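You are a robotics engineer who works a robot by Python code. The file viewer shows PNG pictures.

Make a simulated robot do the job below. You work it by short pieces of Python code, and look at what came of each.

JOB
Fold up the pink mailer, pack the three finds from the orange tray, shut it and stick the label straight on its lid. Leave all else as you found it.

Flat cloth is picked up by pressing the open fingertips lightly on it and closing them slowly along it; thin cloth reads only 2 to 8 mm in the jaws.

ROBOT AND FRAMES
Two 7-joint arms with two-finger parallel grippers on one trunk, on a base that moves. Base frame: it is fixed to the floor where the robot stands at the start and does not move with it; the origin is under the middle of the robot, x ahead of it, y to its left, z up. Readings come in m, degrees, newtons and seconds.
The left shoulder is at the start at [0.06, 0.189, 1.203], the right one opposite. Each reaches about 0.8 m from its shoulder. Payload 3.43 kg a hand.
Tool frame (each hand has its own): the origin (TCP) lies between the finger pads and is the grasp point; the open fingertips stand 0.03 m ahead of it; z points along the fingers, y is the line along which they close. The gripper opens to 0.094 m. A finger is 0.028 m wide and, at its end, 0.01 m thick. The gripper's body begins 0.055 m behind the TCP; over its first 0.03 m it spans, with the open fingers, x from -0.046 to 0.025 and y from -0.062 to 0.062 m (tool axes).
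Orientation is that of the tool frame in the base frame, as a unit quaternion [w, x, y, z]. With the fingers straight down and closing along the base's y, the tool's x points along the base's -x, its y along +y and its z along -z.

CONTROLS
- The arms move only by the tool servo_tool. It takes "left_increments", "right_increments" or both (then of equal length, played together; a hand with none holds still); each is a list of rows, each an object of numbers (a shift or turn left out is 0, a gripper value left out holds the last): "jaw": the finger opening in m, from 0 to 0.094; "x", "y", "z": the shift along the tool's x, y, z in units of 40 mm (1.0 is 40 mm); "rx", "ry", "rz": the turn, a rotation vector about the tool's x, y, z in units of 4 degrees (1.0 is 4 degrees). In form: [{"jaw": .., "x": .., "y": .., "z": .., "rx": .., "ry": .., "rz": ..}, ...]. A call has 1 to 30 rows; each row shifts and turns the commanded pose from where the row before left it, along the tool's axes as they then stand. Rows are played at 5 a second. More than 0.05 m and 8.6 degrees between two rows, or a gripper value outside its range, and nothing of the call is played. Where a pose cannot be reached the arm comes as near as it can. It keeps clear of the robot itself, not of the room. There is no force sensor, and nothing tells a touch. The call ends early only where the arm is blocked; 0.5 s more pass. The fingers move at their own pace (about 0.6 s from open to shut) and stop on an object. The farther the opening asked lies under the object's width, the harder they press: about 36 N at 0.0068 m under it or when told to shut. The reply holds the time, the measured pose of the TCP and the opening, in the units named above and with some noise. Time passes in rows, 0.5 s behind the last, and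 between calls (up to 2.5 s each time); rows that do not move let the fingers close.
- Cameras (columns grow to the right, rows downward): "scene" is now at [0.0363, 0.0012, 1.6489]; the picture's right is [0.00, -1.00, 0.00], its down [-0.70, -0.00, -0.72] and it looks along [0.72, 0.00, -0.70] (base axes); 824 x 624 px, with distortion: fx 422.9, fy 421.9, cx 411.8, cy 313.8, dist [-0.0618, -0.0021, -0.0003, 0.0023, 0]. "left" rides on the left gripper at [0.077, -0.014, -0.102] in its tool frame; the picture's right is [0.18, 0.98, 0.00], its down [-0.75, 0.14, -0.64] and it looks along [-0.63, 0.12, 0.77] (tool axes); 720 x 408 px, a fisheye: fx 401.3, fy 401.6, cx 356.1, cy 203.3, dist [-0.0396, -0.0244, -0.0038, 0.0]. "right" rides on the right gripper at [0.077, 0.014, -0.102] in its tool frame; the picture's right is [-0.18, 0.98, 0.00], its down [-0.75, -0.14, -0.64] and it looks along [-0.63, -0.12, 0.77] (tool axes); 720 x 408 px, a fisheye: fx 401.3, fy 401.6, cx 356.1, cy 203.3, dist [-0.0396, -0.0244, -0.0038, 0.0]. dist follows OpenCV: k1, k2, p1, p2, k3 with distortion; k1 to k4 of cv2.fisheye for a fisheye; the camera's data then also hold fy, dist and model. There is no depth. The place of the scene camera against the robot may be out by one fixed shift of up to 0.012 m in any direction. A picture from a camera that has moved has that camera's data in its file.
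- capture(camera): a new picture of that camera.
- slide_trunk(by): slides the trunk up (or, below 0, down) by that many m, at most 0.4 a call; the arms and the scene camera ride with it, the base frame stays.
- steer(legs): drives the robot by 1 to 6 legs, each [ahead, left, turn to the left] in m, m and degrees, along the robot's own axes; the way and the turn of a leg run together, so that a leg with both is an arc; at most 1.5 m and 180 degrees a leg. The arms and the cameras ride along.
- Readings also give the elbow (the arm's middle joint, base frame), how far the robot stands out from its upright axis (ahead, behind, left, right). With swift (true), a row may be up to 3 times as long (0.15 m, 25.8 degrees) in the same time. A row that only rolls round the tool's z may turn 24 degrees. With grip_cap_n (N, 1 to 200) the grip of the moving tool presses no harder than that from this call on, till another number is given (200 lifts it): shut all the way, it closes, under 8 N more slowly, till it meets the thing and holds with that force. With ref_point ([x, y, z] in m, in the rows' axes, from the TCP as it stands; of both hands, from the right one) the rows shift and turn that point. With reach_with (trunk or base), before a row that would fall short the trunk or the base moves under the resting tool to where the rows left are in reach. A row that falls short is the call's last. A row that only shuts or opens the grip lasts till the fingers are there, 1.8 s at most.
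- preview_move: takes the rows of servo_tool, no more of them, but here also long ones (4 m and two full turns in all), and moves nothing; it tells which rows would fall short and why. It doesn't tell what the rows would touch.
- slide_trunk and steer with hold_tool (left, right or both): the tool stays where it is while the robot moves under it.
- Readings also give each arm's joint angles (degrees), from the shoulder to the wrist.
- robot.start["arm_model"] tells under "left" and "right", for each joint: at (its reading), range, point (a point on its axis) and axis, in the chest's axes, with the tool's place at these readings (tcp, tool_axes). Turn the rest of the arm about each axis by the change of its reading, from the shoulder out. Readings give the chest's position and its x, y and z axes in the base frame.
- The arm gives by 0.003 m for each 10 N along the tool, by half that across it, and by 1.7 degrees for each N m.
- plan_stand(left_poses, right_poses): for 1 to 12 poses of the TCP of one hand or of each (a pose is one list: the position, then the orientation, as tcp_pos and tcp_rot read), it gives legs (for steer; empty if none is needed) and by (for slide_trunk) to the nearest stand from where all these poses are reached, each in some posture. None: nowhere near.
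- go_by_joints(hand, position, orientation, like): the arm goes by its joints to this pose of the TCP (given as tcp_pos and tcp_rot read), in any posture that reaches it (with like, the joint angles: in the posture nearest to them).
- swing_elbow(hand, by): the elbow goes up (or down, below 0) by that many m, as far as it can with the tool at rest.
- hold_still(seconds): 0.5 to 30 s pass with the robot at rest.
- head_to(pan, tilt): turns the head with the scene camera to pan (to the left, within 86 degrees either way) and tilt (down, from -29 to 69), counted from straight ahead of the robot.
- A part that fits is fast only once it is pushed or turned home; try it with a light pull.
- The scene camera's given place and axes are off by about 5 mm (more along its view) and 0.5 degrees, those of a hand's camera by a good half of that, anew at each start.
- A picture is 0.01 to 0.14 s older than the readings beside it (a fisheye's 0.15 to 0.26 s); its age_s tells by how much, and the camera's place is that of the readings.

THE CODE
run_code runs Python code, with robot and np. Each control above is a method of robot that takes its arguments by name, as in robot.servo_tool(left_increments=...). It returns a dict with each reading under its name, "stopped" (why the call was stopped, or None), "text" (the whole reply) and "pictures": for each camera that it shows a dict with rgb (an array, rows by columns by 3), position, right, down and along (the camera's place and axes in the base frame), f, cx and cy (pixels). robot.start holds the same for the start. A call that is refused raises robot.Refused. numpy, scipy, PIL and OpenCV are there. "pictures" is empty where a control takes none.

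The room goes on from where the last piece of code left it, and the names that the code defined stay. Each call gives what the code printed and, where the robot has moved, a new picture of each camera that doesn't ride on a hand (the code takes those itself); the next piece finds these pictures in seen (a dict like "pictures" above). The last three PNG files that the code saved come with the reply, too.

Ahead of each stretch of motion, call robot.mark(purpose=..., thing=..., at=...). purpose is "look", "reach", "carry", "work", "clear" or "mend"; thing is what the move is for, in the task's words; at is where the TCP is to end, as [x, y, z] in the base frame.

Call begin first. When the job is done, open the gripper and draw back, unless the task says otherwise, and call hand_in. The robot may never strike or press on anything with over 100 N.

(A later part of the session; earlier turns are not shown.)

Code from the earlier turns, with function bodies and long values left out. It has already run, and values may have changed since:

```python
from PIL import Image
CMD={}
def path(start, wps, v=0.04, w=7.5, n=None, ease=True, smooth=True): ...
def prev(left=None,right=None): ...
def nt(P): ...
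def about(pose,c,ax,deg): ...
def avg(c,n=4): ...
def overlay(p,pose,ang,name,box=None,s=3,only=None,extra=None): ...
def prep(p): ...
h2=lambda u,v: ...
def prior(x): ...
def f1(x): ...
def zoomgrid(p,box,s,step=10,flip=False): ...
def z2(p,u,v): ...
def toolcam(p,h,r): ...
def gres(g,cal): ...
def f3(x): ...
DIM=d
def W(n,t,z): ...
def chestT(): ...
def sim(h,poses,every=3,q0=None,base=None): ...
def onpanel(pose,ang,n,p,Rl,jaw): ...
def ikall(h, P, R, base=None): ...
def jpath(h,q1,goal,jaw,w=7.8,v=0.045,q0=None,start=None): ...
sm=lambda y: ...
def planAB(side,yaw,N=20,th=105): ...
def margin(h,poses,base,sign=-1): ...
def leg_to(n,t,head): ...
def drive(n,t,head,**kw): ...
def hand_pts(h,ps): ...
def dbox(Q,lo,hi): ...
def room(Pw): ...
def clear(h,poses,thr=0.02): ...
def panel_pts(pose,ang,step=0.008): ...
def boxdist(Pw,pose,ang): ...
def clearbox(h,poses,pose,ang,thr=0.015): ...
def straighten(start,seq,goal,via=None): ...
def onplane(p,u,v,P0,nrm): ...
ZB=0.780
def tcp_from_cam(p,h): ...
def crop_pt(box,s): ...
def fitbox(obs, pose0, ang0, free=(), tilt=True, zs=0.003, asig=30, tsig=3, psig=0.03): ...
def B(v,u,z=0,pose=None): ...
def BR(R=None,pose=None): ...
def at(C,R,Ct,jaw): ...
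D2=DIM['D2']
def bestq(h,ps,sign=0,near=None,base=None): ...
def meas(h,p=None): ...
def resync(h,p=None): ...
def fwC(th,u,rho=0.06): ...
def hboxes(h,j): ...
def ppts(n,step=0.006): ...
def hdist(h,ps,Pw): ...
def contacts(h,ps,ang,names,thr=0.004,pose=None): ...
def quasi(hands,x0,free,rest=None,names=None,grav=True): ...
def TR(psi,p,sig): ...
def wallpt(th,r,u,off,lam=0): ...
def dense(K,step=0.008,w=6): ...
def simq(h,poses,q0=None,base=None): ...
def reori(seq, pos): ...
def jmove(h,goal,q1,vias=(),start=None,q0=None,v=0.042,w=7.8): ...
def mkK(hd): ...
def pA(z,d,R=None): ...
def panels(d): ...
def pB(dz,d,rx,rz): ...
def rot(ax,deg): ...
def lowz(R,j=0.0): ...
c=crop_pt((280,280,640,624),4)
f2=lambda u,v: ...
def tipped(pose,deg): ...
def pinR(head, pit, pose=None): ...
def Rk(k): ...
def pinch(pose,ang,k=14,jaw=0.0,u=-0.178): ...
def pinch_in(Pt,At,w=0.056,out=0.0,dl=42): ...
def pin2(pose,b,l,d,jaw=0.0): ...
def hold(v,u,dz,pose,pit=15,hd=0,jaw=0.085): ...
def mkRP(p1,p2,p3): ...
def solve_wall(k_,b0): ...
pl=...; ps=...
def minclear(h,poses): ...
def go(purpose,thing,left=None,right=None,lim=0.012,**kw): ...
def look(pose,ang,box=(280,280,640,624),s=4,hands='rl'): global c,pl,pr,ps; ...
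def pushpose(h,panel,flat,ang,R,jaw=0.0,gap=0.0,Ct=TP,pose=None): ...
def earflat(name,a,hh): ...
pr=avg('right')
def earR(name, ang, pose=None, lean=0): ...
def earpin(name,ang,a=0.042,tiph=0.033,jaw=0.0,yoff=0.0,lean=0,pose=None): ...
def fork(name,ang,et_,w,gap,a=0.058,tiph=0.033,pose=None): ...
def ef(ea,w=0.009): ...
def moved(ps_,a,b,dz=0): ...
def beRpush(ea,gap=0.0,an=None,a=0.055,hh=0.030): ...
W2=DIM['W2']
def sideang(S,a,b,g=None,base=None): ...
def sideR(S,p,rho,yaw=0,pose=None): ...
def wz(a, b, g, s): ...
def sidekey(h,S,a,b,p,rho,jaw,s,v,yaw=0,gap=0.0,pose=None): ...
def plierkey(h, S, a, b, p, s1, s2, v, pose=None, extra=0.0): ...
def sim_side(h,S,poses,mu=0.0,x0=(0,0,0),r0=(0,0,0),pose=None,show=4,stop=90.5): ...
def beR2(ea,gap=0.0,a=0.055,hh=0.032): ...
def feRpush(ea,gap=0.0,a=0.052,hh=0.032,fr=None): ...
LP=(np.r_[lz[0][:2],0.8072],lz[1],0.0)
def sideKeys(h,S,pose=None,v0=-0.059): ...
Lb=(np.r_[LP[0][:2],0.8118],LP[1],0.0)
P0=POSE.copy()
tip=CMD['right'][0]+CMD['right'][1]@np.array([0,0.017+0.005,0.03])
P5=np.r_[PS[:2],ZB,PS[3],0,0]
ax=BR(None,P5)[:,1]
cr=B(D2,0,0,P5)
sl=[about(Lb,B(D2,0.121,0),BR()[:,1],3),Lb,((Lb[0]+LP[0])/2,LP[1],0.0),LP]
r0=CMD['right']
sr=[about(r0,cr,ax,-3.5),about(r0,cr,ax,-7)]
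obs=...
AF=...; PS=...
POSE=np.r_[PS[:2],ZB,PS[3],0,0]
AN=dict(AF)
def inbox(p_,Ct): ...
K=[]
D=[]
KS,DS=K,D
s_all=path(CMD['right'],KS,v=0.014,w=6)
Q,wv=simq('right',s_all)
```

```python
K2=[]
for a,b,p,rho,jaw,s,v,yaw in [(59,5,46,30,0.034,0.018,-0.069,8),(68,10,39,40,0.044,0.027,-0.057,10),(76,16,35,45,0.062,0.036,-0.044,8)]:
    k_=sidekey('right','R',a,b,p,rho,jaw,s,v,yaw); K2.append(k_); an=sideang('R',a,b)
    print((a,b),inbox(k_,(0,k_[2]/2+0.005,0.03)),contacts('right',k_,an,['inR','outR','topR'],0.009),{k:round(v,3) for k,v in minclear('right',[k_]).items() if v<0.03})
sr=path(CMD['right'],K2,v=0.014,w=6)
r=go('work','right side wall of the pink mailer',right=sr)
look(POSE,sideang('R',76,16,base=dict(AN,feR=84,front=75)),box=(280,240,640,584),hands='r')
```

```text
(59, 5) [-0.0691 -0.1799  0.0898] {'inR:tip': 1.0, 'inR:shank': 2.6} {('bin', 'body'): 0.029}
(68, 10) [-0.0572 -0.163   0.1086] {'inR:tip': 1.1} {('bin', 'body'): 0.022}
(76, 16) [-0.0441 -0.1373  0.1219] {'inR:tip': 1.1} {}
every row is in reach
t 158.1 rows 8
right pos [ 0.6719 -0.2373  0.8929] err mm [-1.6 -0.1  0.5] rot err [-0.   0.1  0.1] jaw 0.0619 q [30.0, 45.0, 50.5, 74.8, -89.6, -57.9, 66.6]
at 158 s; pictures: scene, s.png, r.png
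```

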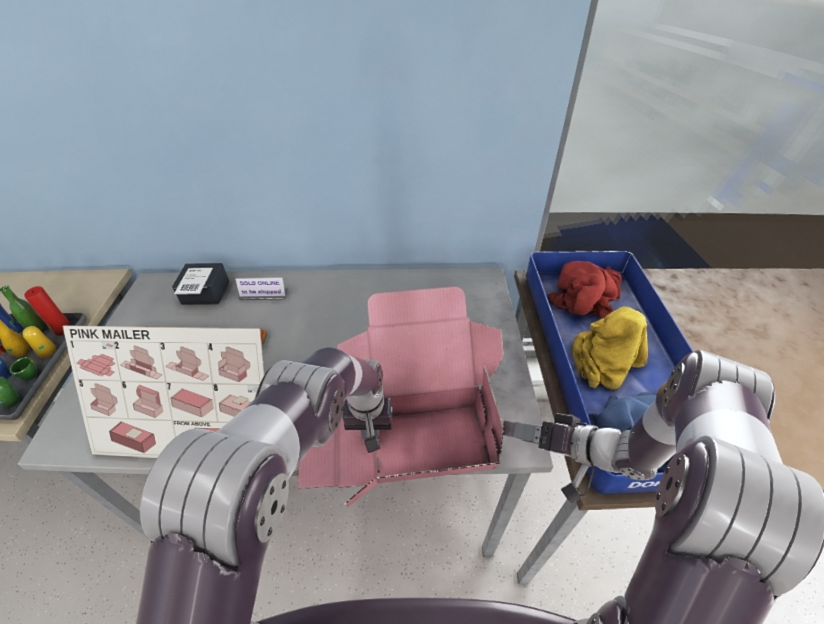

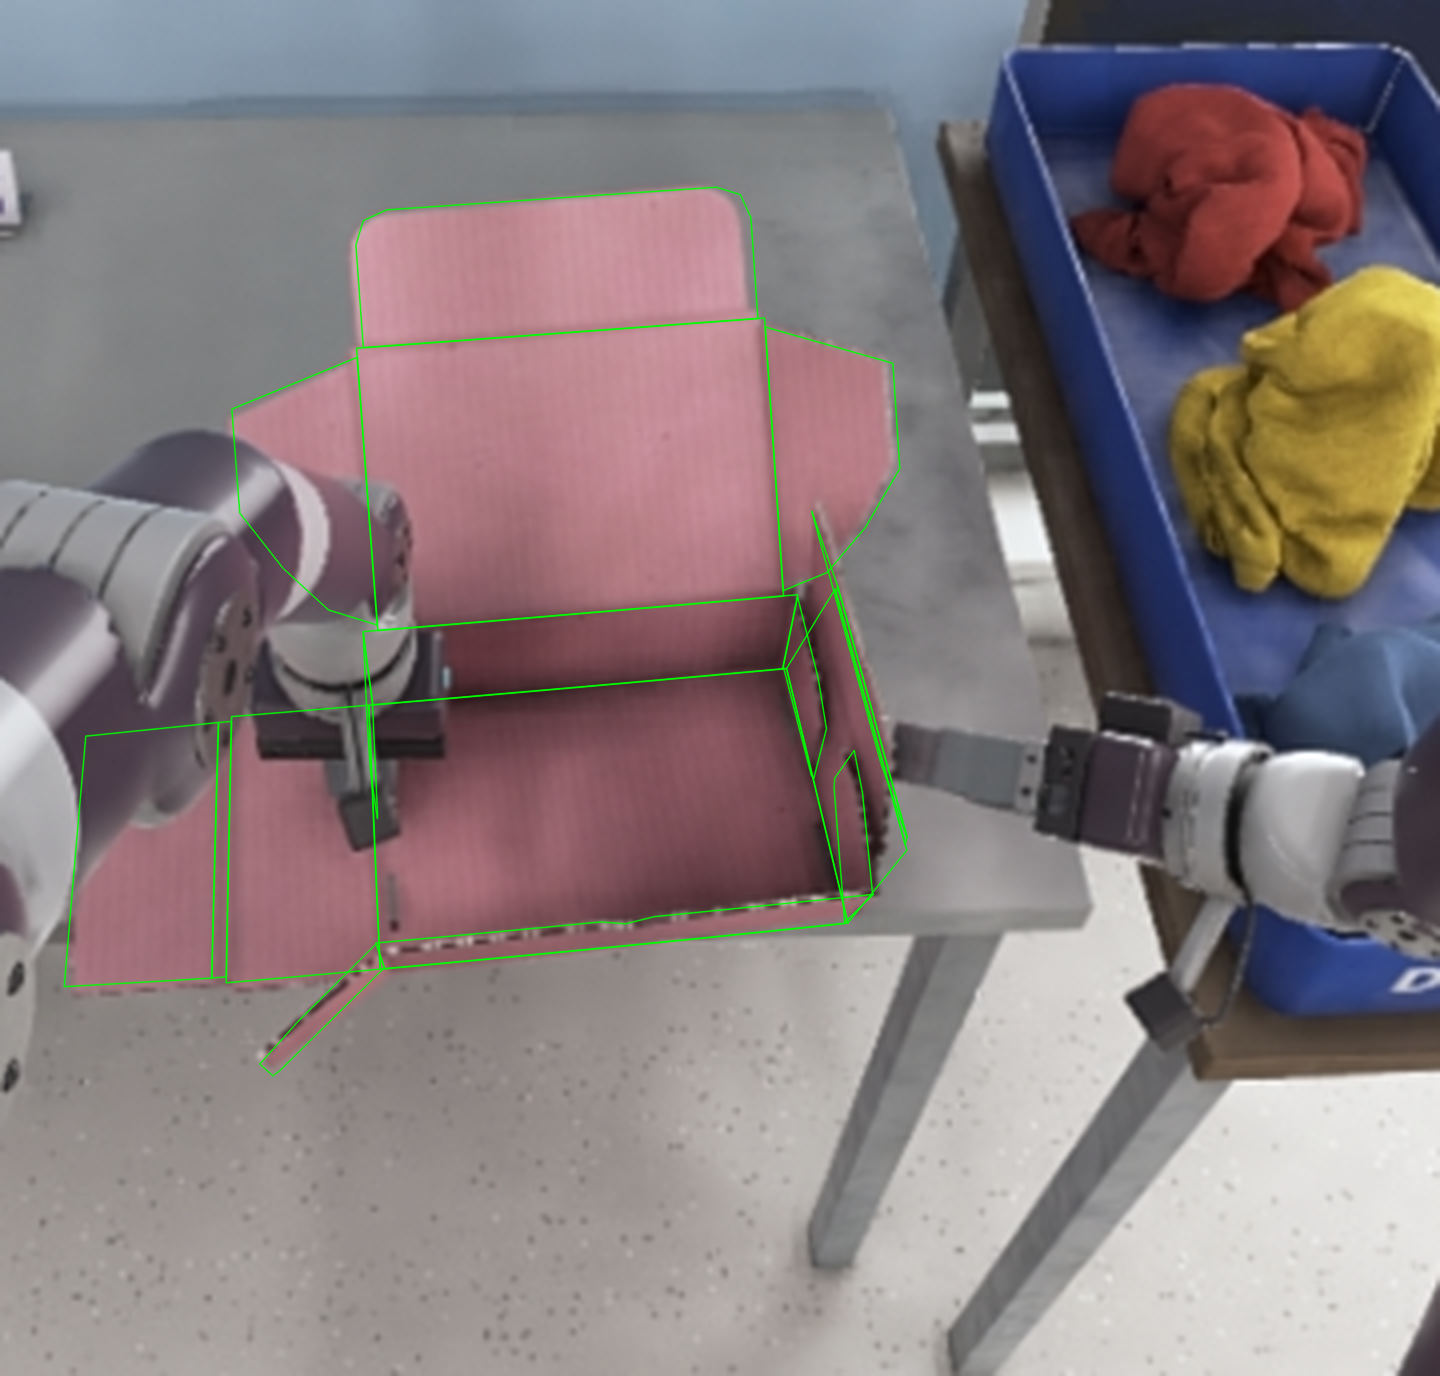

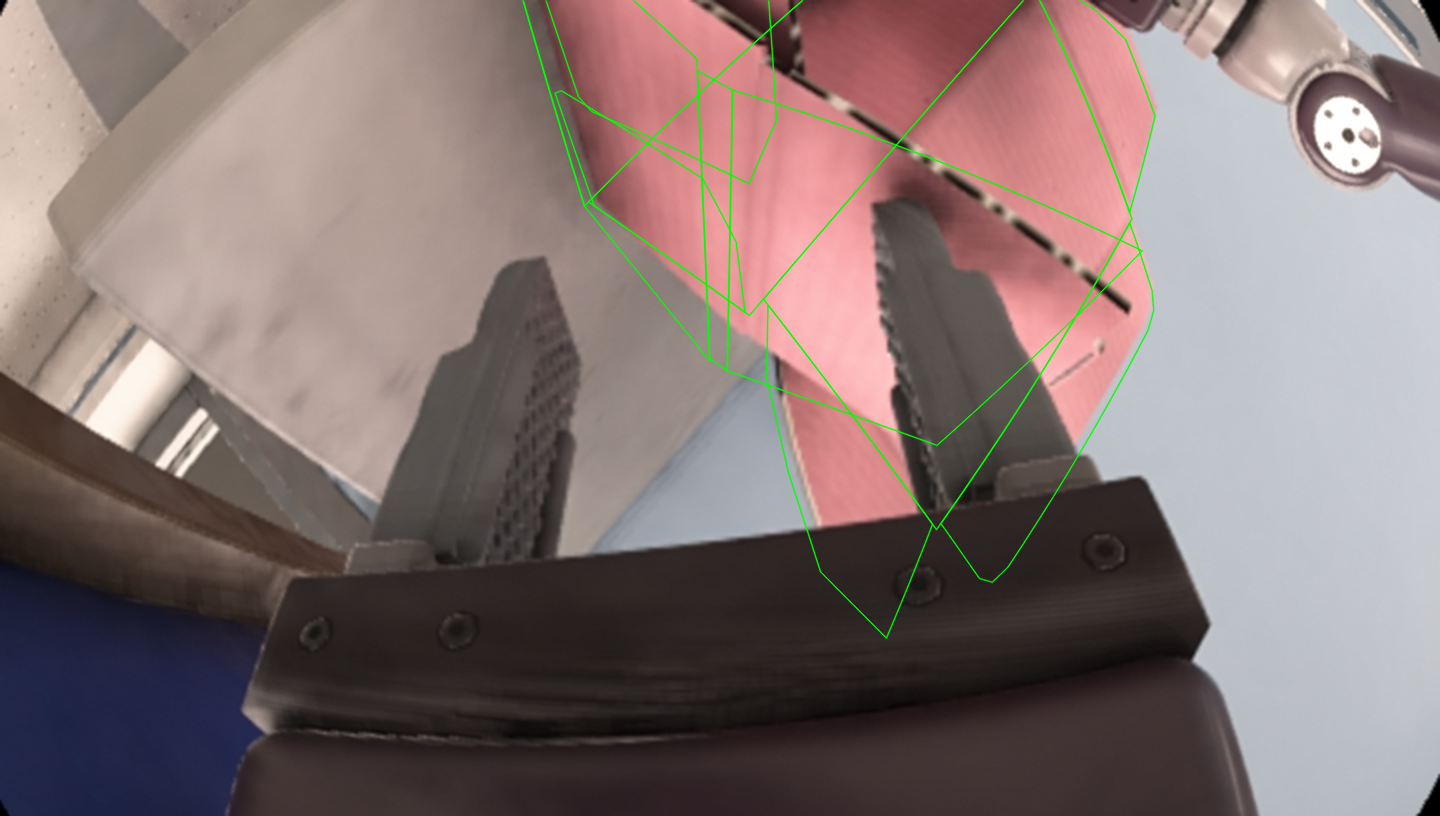

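```python
K3=[sidekey('right','R',88,20,33,46,0.08,0.043,-0.034,4),sidekey('right','R',90,29,31,47,0.087,0.046,-0.025,0)]+KS[4:6]
for k_ in K3: print(inbox(k_,(0,k_[2]/2+0.005,0.03)),inbox(k_,(0,-k_[2]/2,0.03)))
sr=path(CMD['right'],K3,v=0.014,w=6)
r=go('work','right side wall of the pink mailer',right=sr)
look(POSE,sideang('R',90,45,base=dict(AN,feR=92,front=76,beR=90)),box=(280,240,640,584),hands='r')
```

```text
[-0.0341 -0.1038  0.1269] [-0.0281 -0.1627  0.0659]
[-0.025  -0.0838  0.1173] [-0.025  -0.1466  0.05  ]
[-0.0199 -0.0753  0.1072] [-0.0199 -0.1308  0.0362]
[-0.0199 -0.0708  0.0954] [-0.0199 -0.1303  0.0359]
every row is in reach
t 159.9 rows 8
right pos [ 0.6615 -0.1752  0.8662] err mm [-0.6 -1.5  3.9] rot err [ 0.4  0.  -0.1] jaw 0.0789 q [17.8, 47.6, 49.2, 74.4, -80.5, -50.6, 74.3]
at 160 s; pictures: scene, s.png, r.png
```

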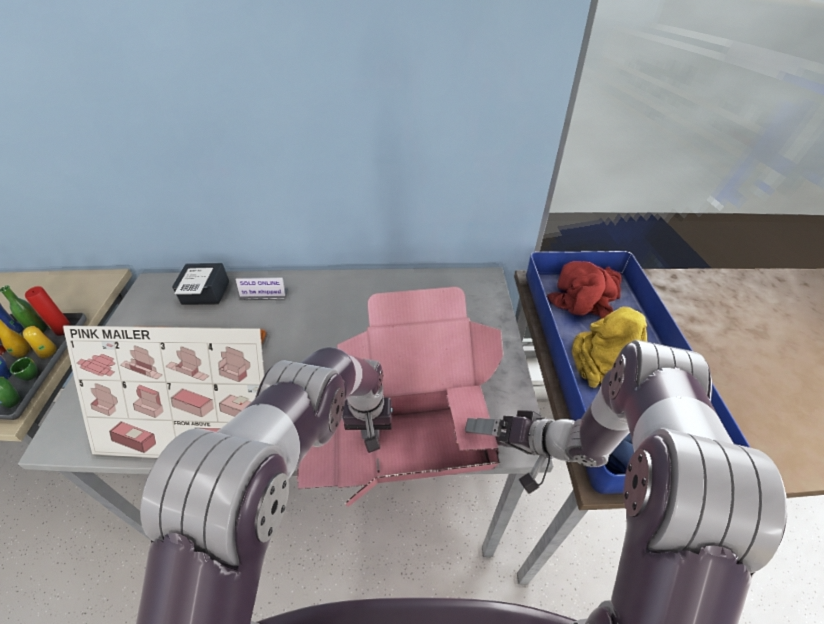

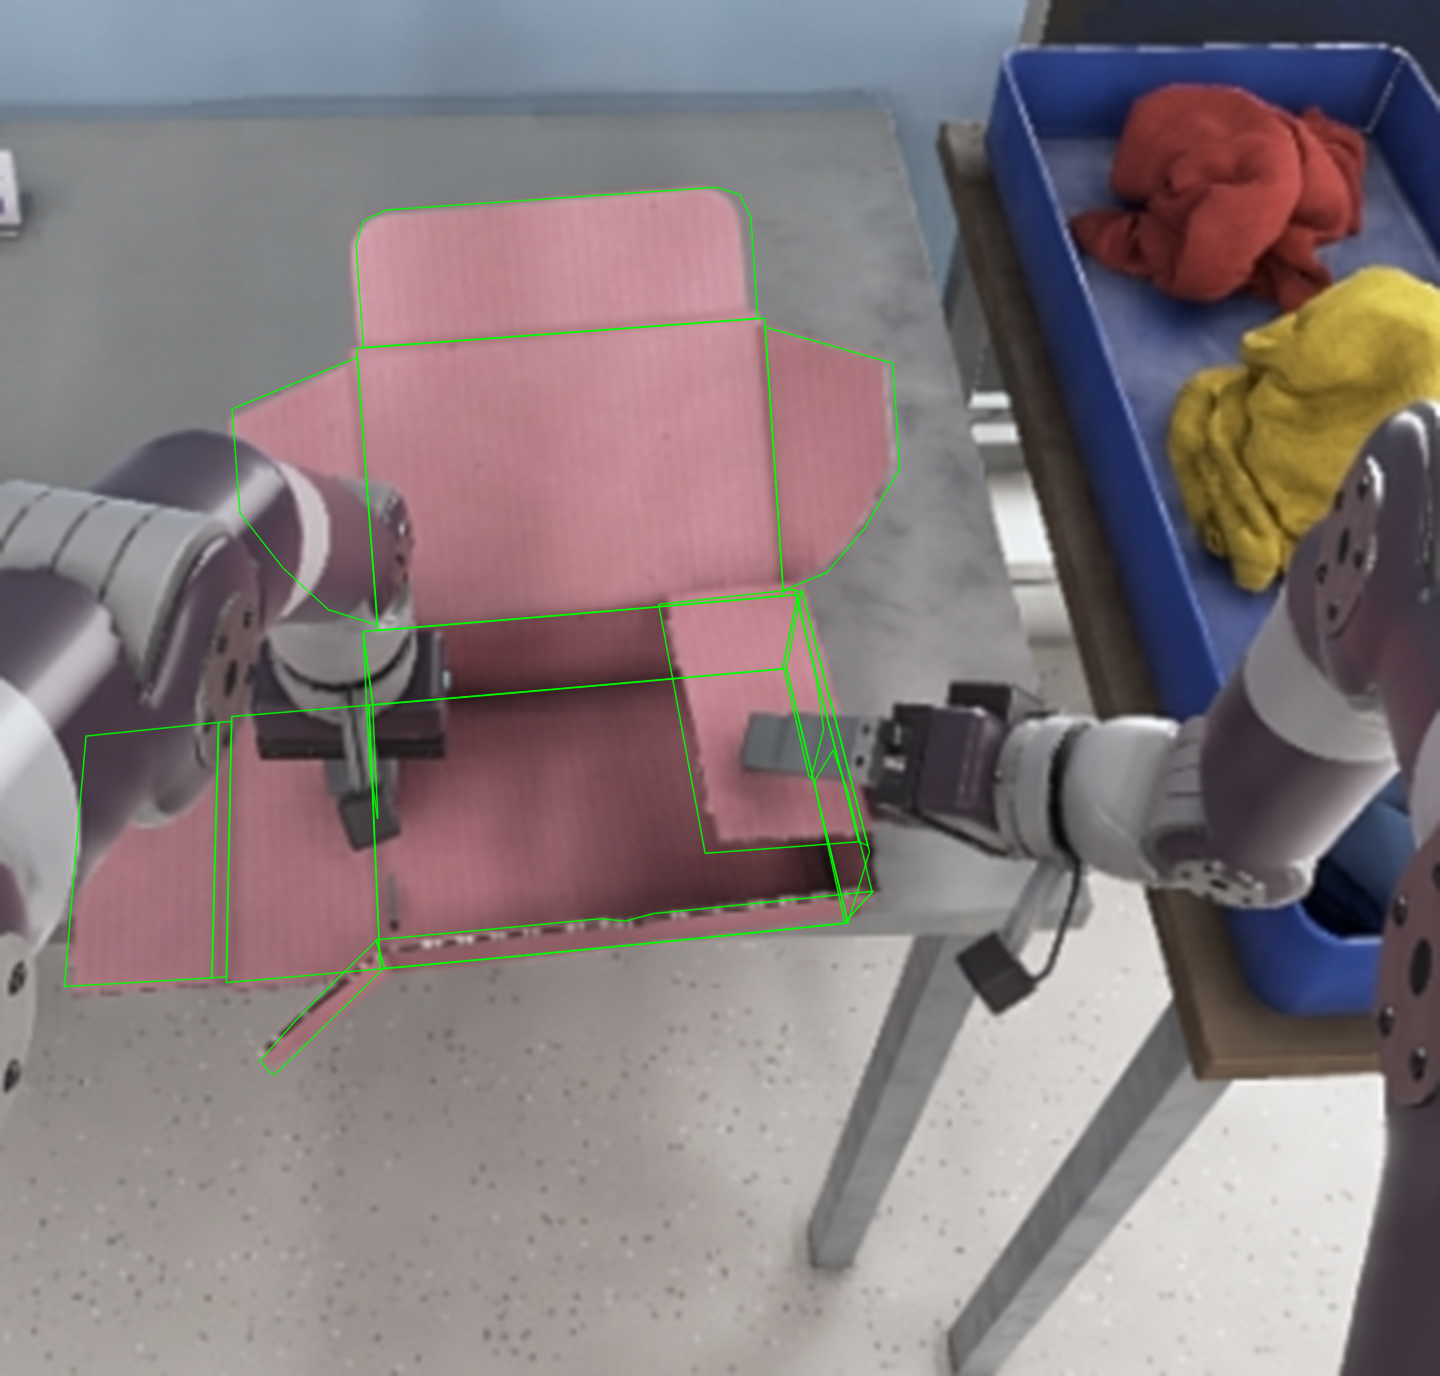

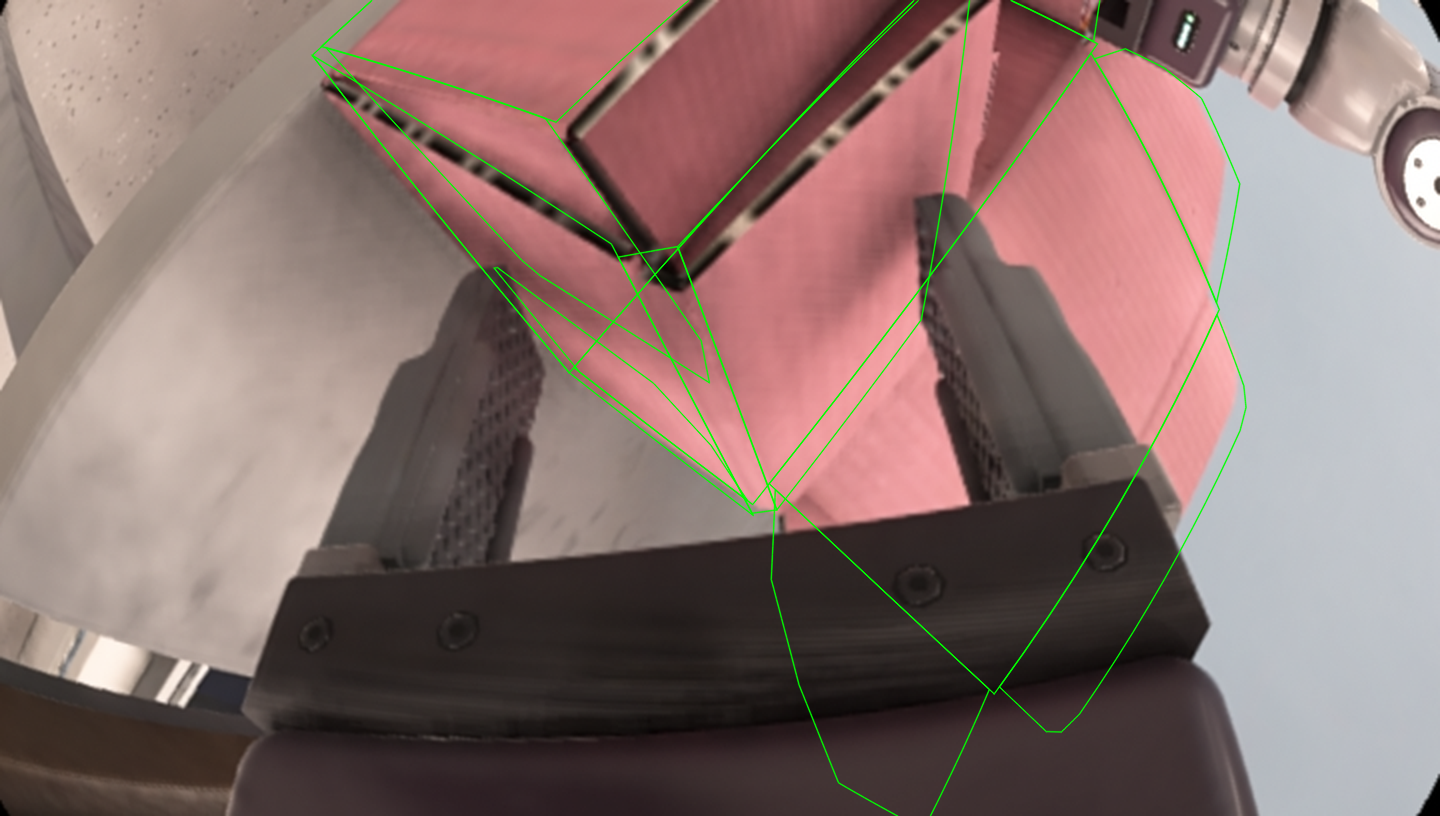

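```python
sr=path(CMD['right'],KS[6:9],v=0.012,w=6)
r=go('work','right inner wall of the pink mailer',right=sr)
look(POSE,sideang('R',90,75,base=dict(AN,feR=92,front=82,beR=90)),box=(280,240,640,584),hands='r')
```

```text
every row is in reach
STOPPED stopped in row 5 (right hand): the arm was blocked; the commanded pose is now the measured one
clock: 161.3
left_tcp_pos: [0.589, 0.069, 0.8129]
left_tcp_rot: [0.003, -0.214, 0.977, 0.001]
left_opening: 0.0062
left_joint angles: [-12.0, 54.8, 50.9, 37.2, -0.1, 36.8, 12.7]
left_elbow: [0.4004, 0.0309, 1.2125]
right_tcp_pos: [0.6654, -0.1721, 0.8772]
right_tcp_rot: [0.164, -0.168, 0.911, 0.34]
right_opening: 0.0511
right_joint angles: [13.6, 39.9, 50.9, 79.0, -74.3, -40.7, 67.8]
right_elbow: [0.5435, -0.3263, 1.285]
right joints allow a turn about the tool's z of: [110.0, -260.0]
trunk travel left (down, up): [-0.772, 0.218]
robot x, y, heading: [0.1581, -0.2287, 24.2]
stands out: [0.563, 0.243, 0.266, 0.331]
chest position: [0.1566, -0.2268, 1.1975]
chest axes: [[0.9121, 0.4099, 0.0], [-0.4099, 0.9121, 0.0008], [0.0004, -0.0008, 1.0]]
head pan, tilt: [0.2, 44.1]
stopped in row 5 (right hand): the arm was blocked; the commanded pose is now the measured one
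t 161.3 rows 7
right pos [ 0.6654 -0.1721  0.8772] err mm [ 4.6 -3.1 30.9] rot err [17.7  8.1  0. ] jaw 0.0511 q [13.6, 39.9, 50.9, 79.0, -74.3, -40.7, 67.8]
at 161 s; pictures: scene, s.png, r.png
```

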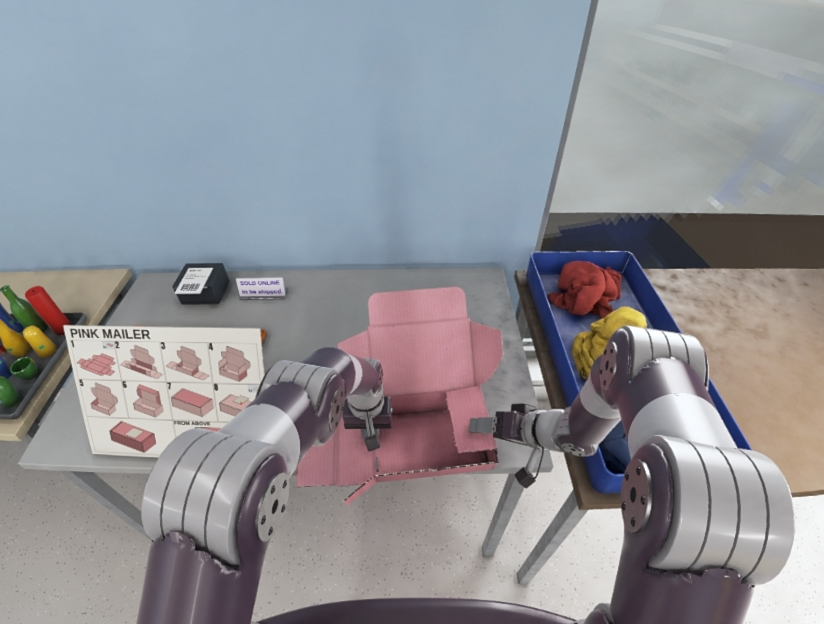

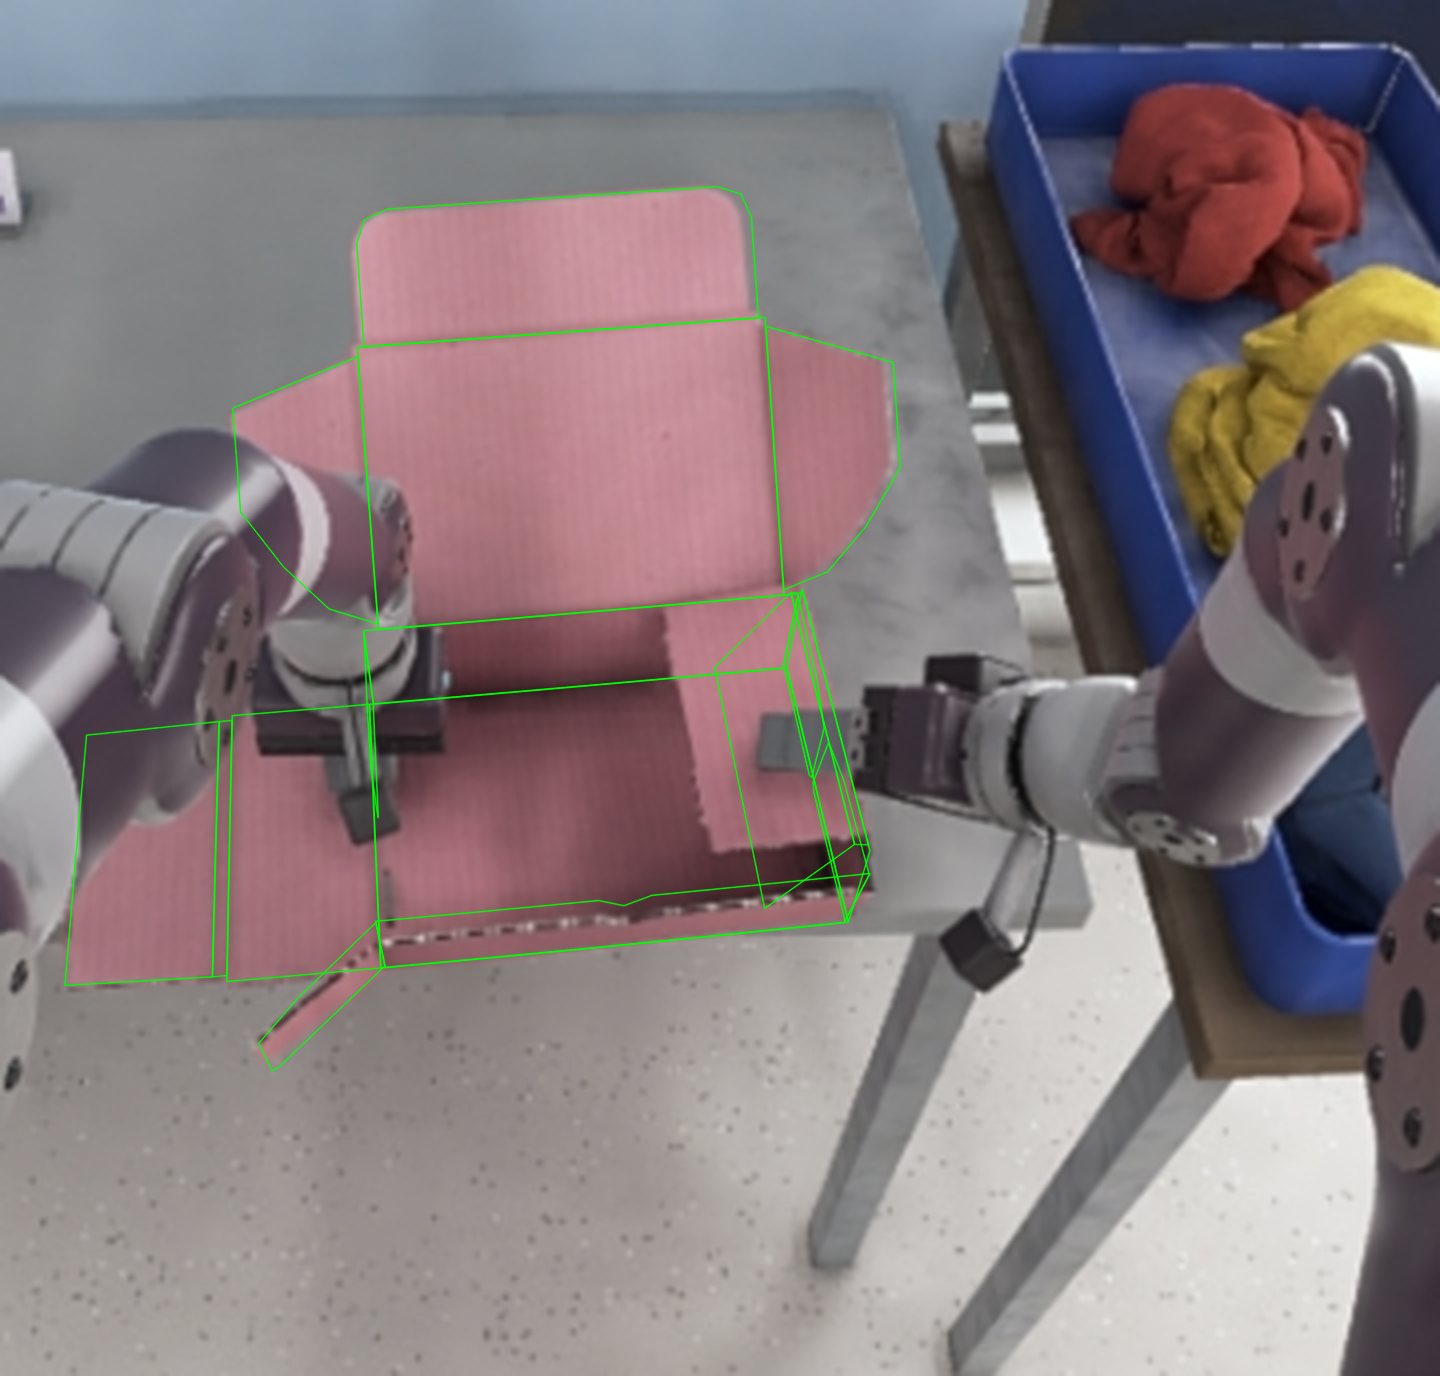

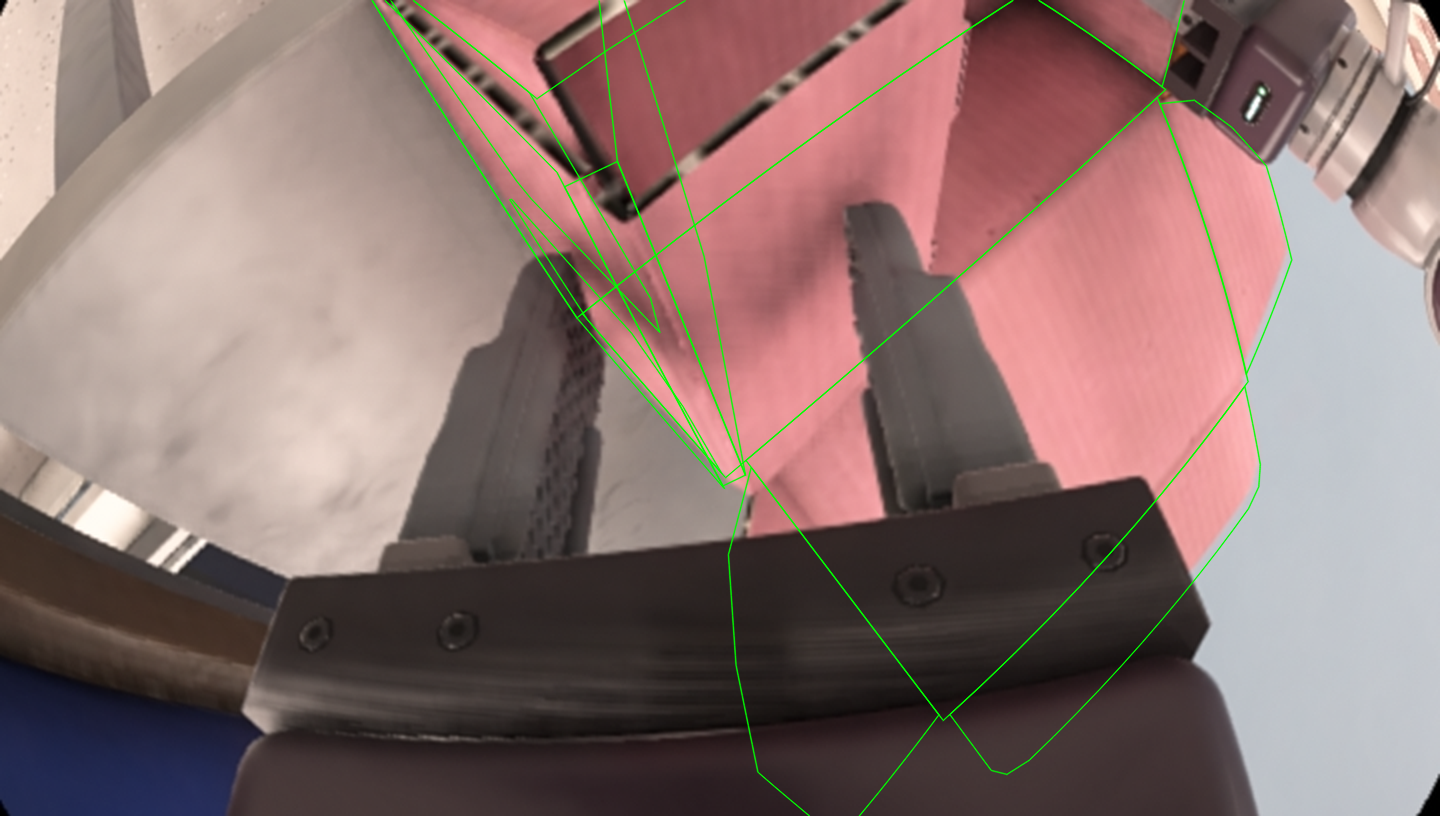

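```python
def note_all():
    r=robot.preview_move(right_increments=[{'x':0}]); return r
pr=avg('right'); resync('right',pr); CMD['right'][2]=0.0511
print(nt(CMD['right'][0]),inbox(CMD['right'],(0.014,0.0255,0.03)),inbox(CMD['right'],(0.014,-0.0255,0.03)))
ps=avg('scene')
def zoom(p,box,s,name): Image.fromarray(p['rgb']).crop(box).resize(((box[2]-box[0])*s,(box[3]-box[1])*s),Image.BICUBIC).save(name)
zoom(ps,(420,365,520,480),12,'s.png'); zoom(pr,(300,120,600,300),5,'r.png')
overlay(pr,POSE,sideang('R',90,47,base=dict(AN,feR=92,front=78,beR=90)),'l.png',None,2)
```

```text
[ 0.5341 -0.4304  0.877 ] [-0.03   -0.0803  0.0841] [-0.0292 -0.1225  0.0554]
at 161 s; pictures: s.png, r.png, l.png
```

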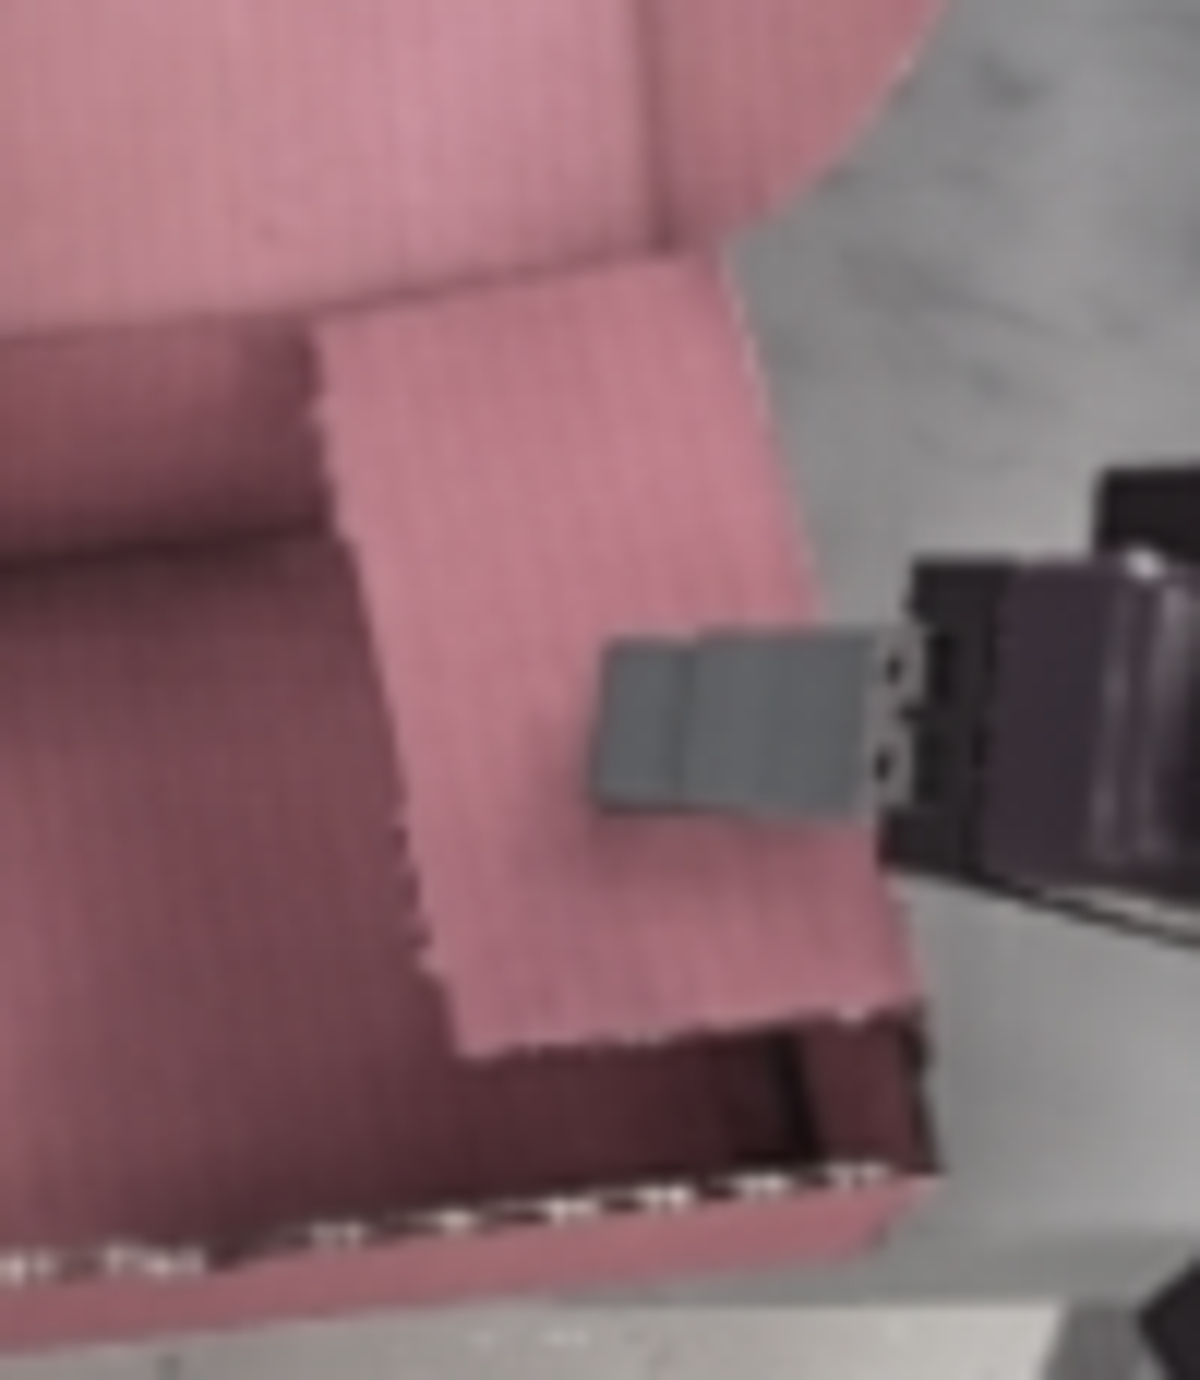

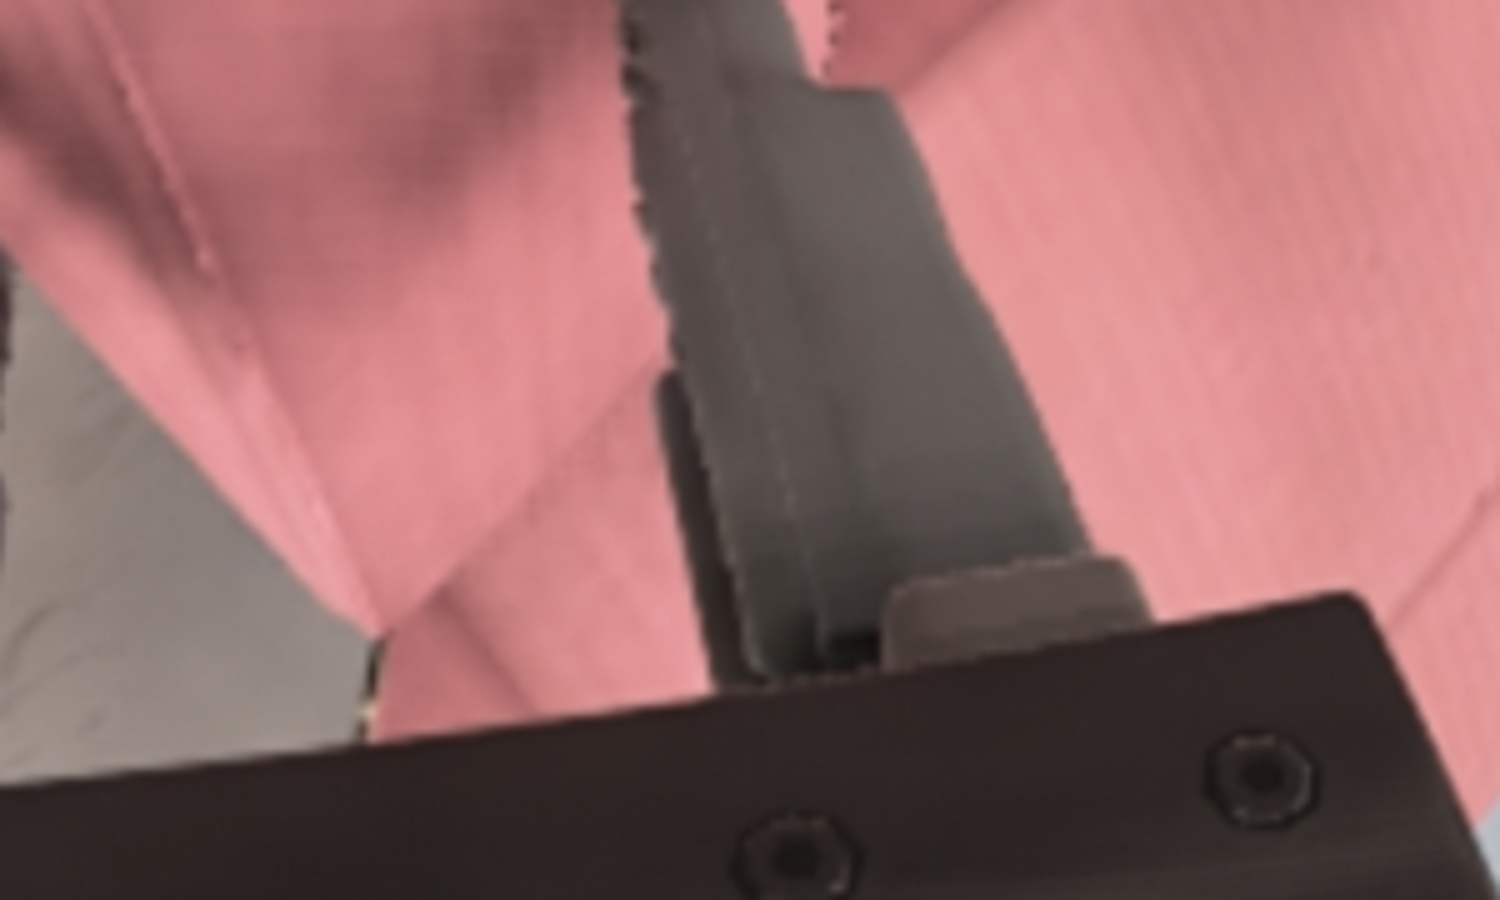

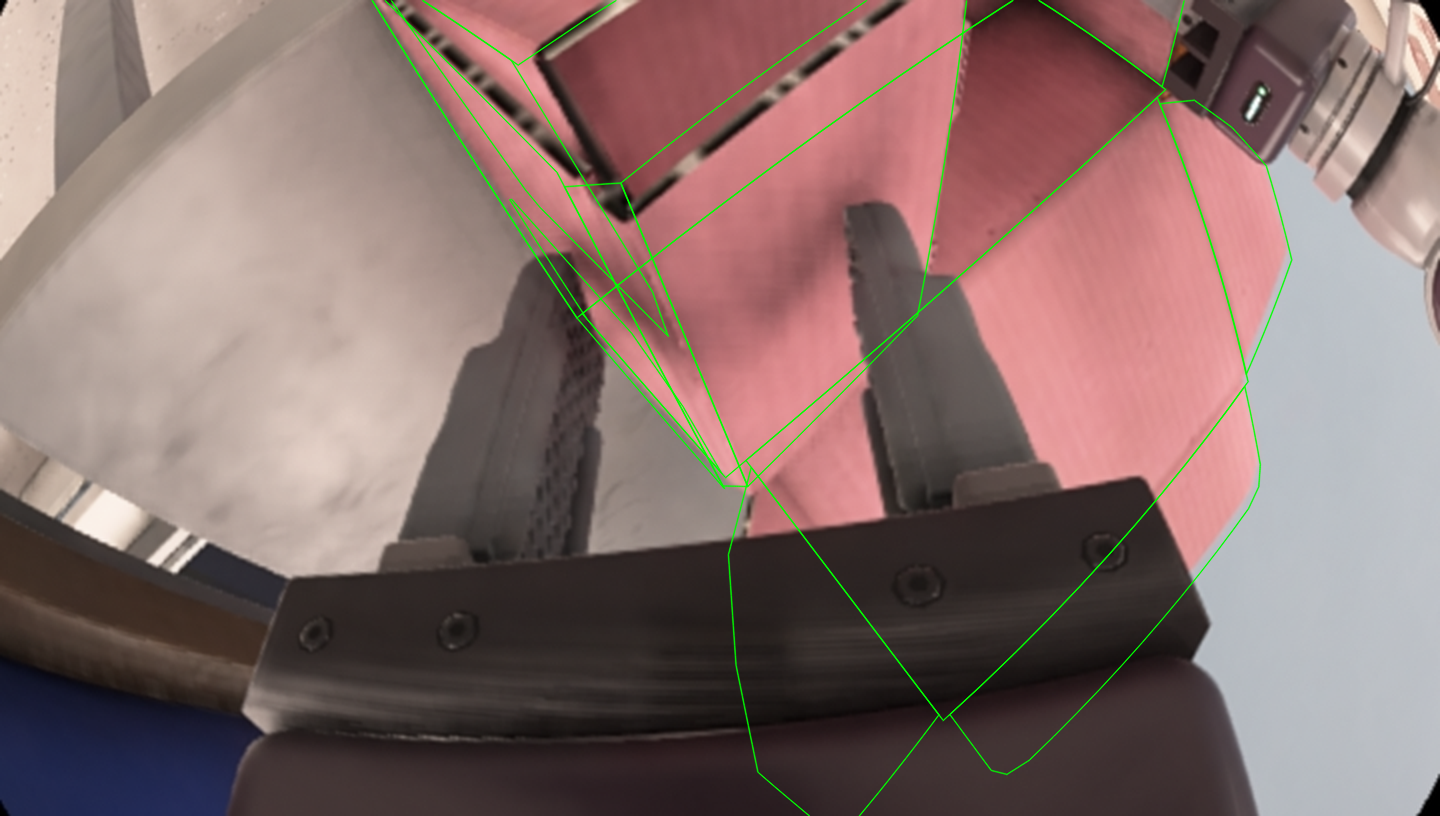

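```python
crL=B(D2,0.121,0); ax=BR()[:,1]
Lb=(np.r_[LP[0][:2],0.8115],LP[1],0.0)
sl=[Lb,about(Lb,crL,ax,2.5),about(Lb,crL,ax,5)]
r=go('mend','back wall of the pink mailer',left=sl)
look(POSE,sideang('R',90,47,base=dict(AN,feR=92,front=78,beR=90,back=86.5)),box=(280,240,640,584),hands='r')
zoom(ps,(420,365,520,480),12,'l.png')
```

```text
every row is in reach
t 162.6 rows 3
left pos [0.5914 0.072  0.8197] err mm [1.8 3.3 3. ] rot err [0.2 0.1 0.4] jaw 0.0062 q [-11.3, 58.9, 45.4, 35.0, 1.7, 45.3, 10.4]
at 163 s; pictures: scene, s.png, r.png, l.png
```

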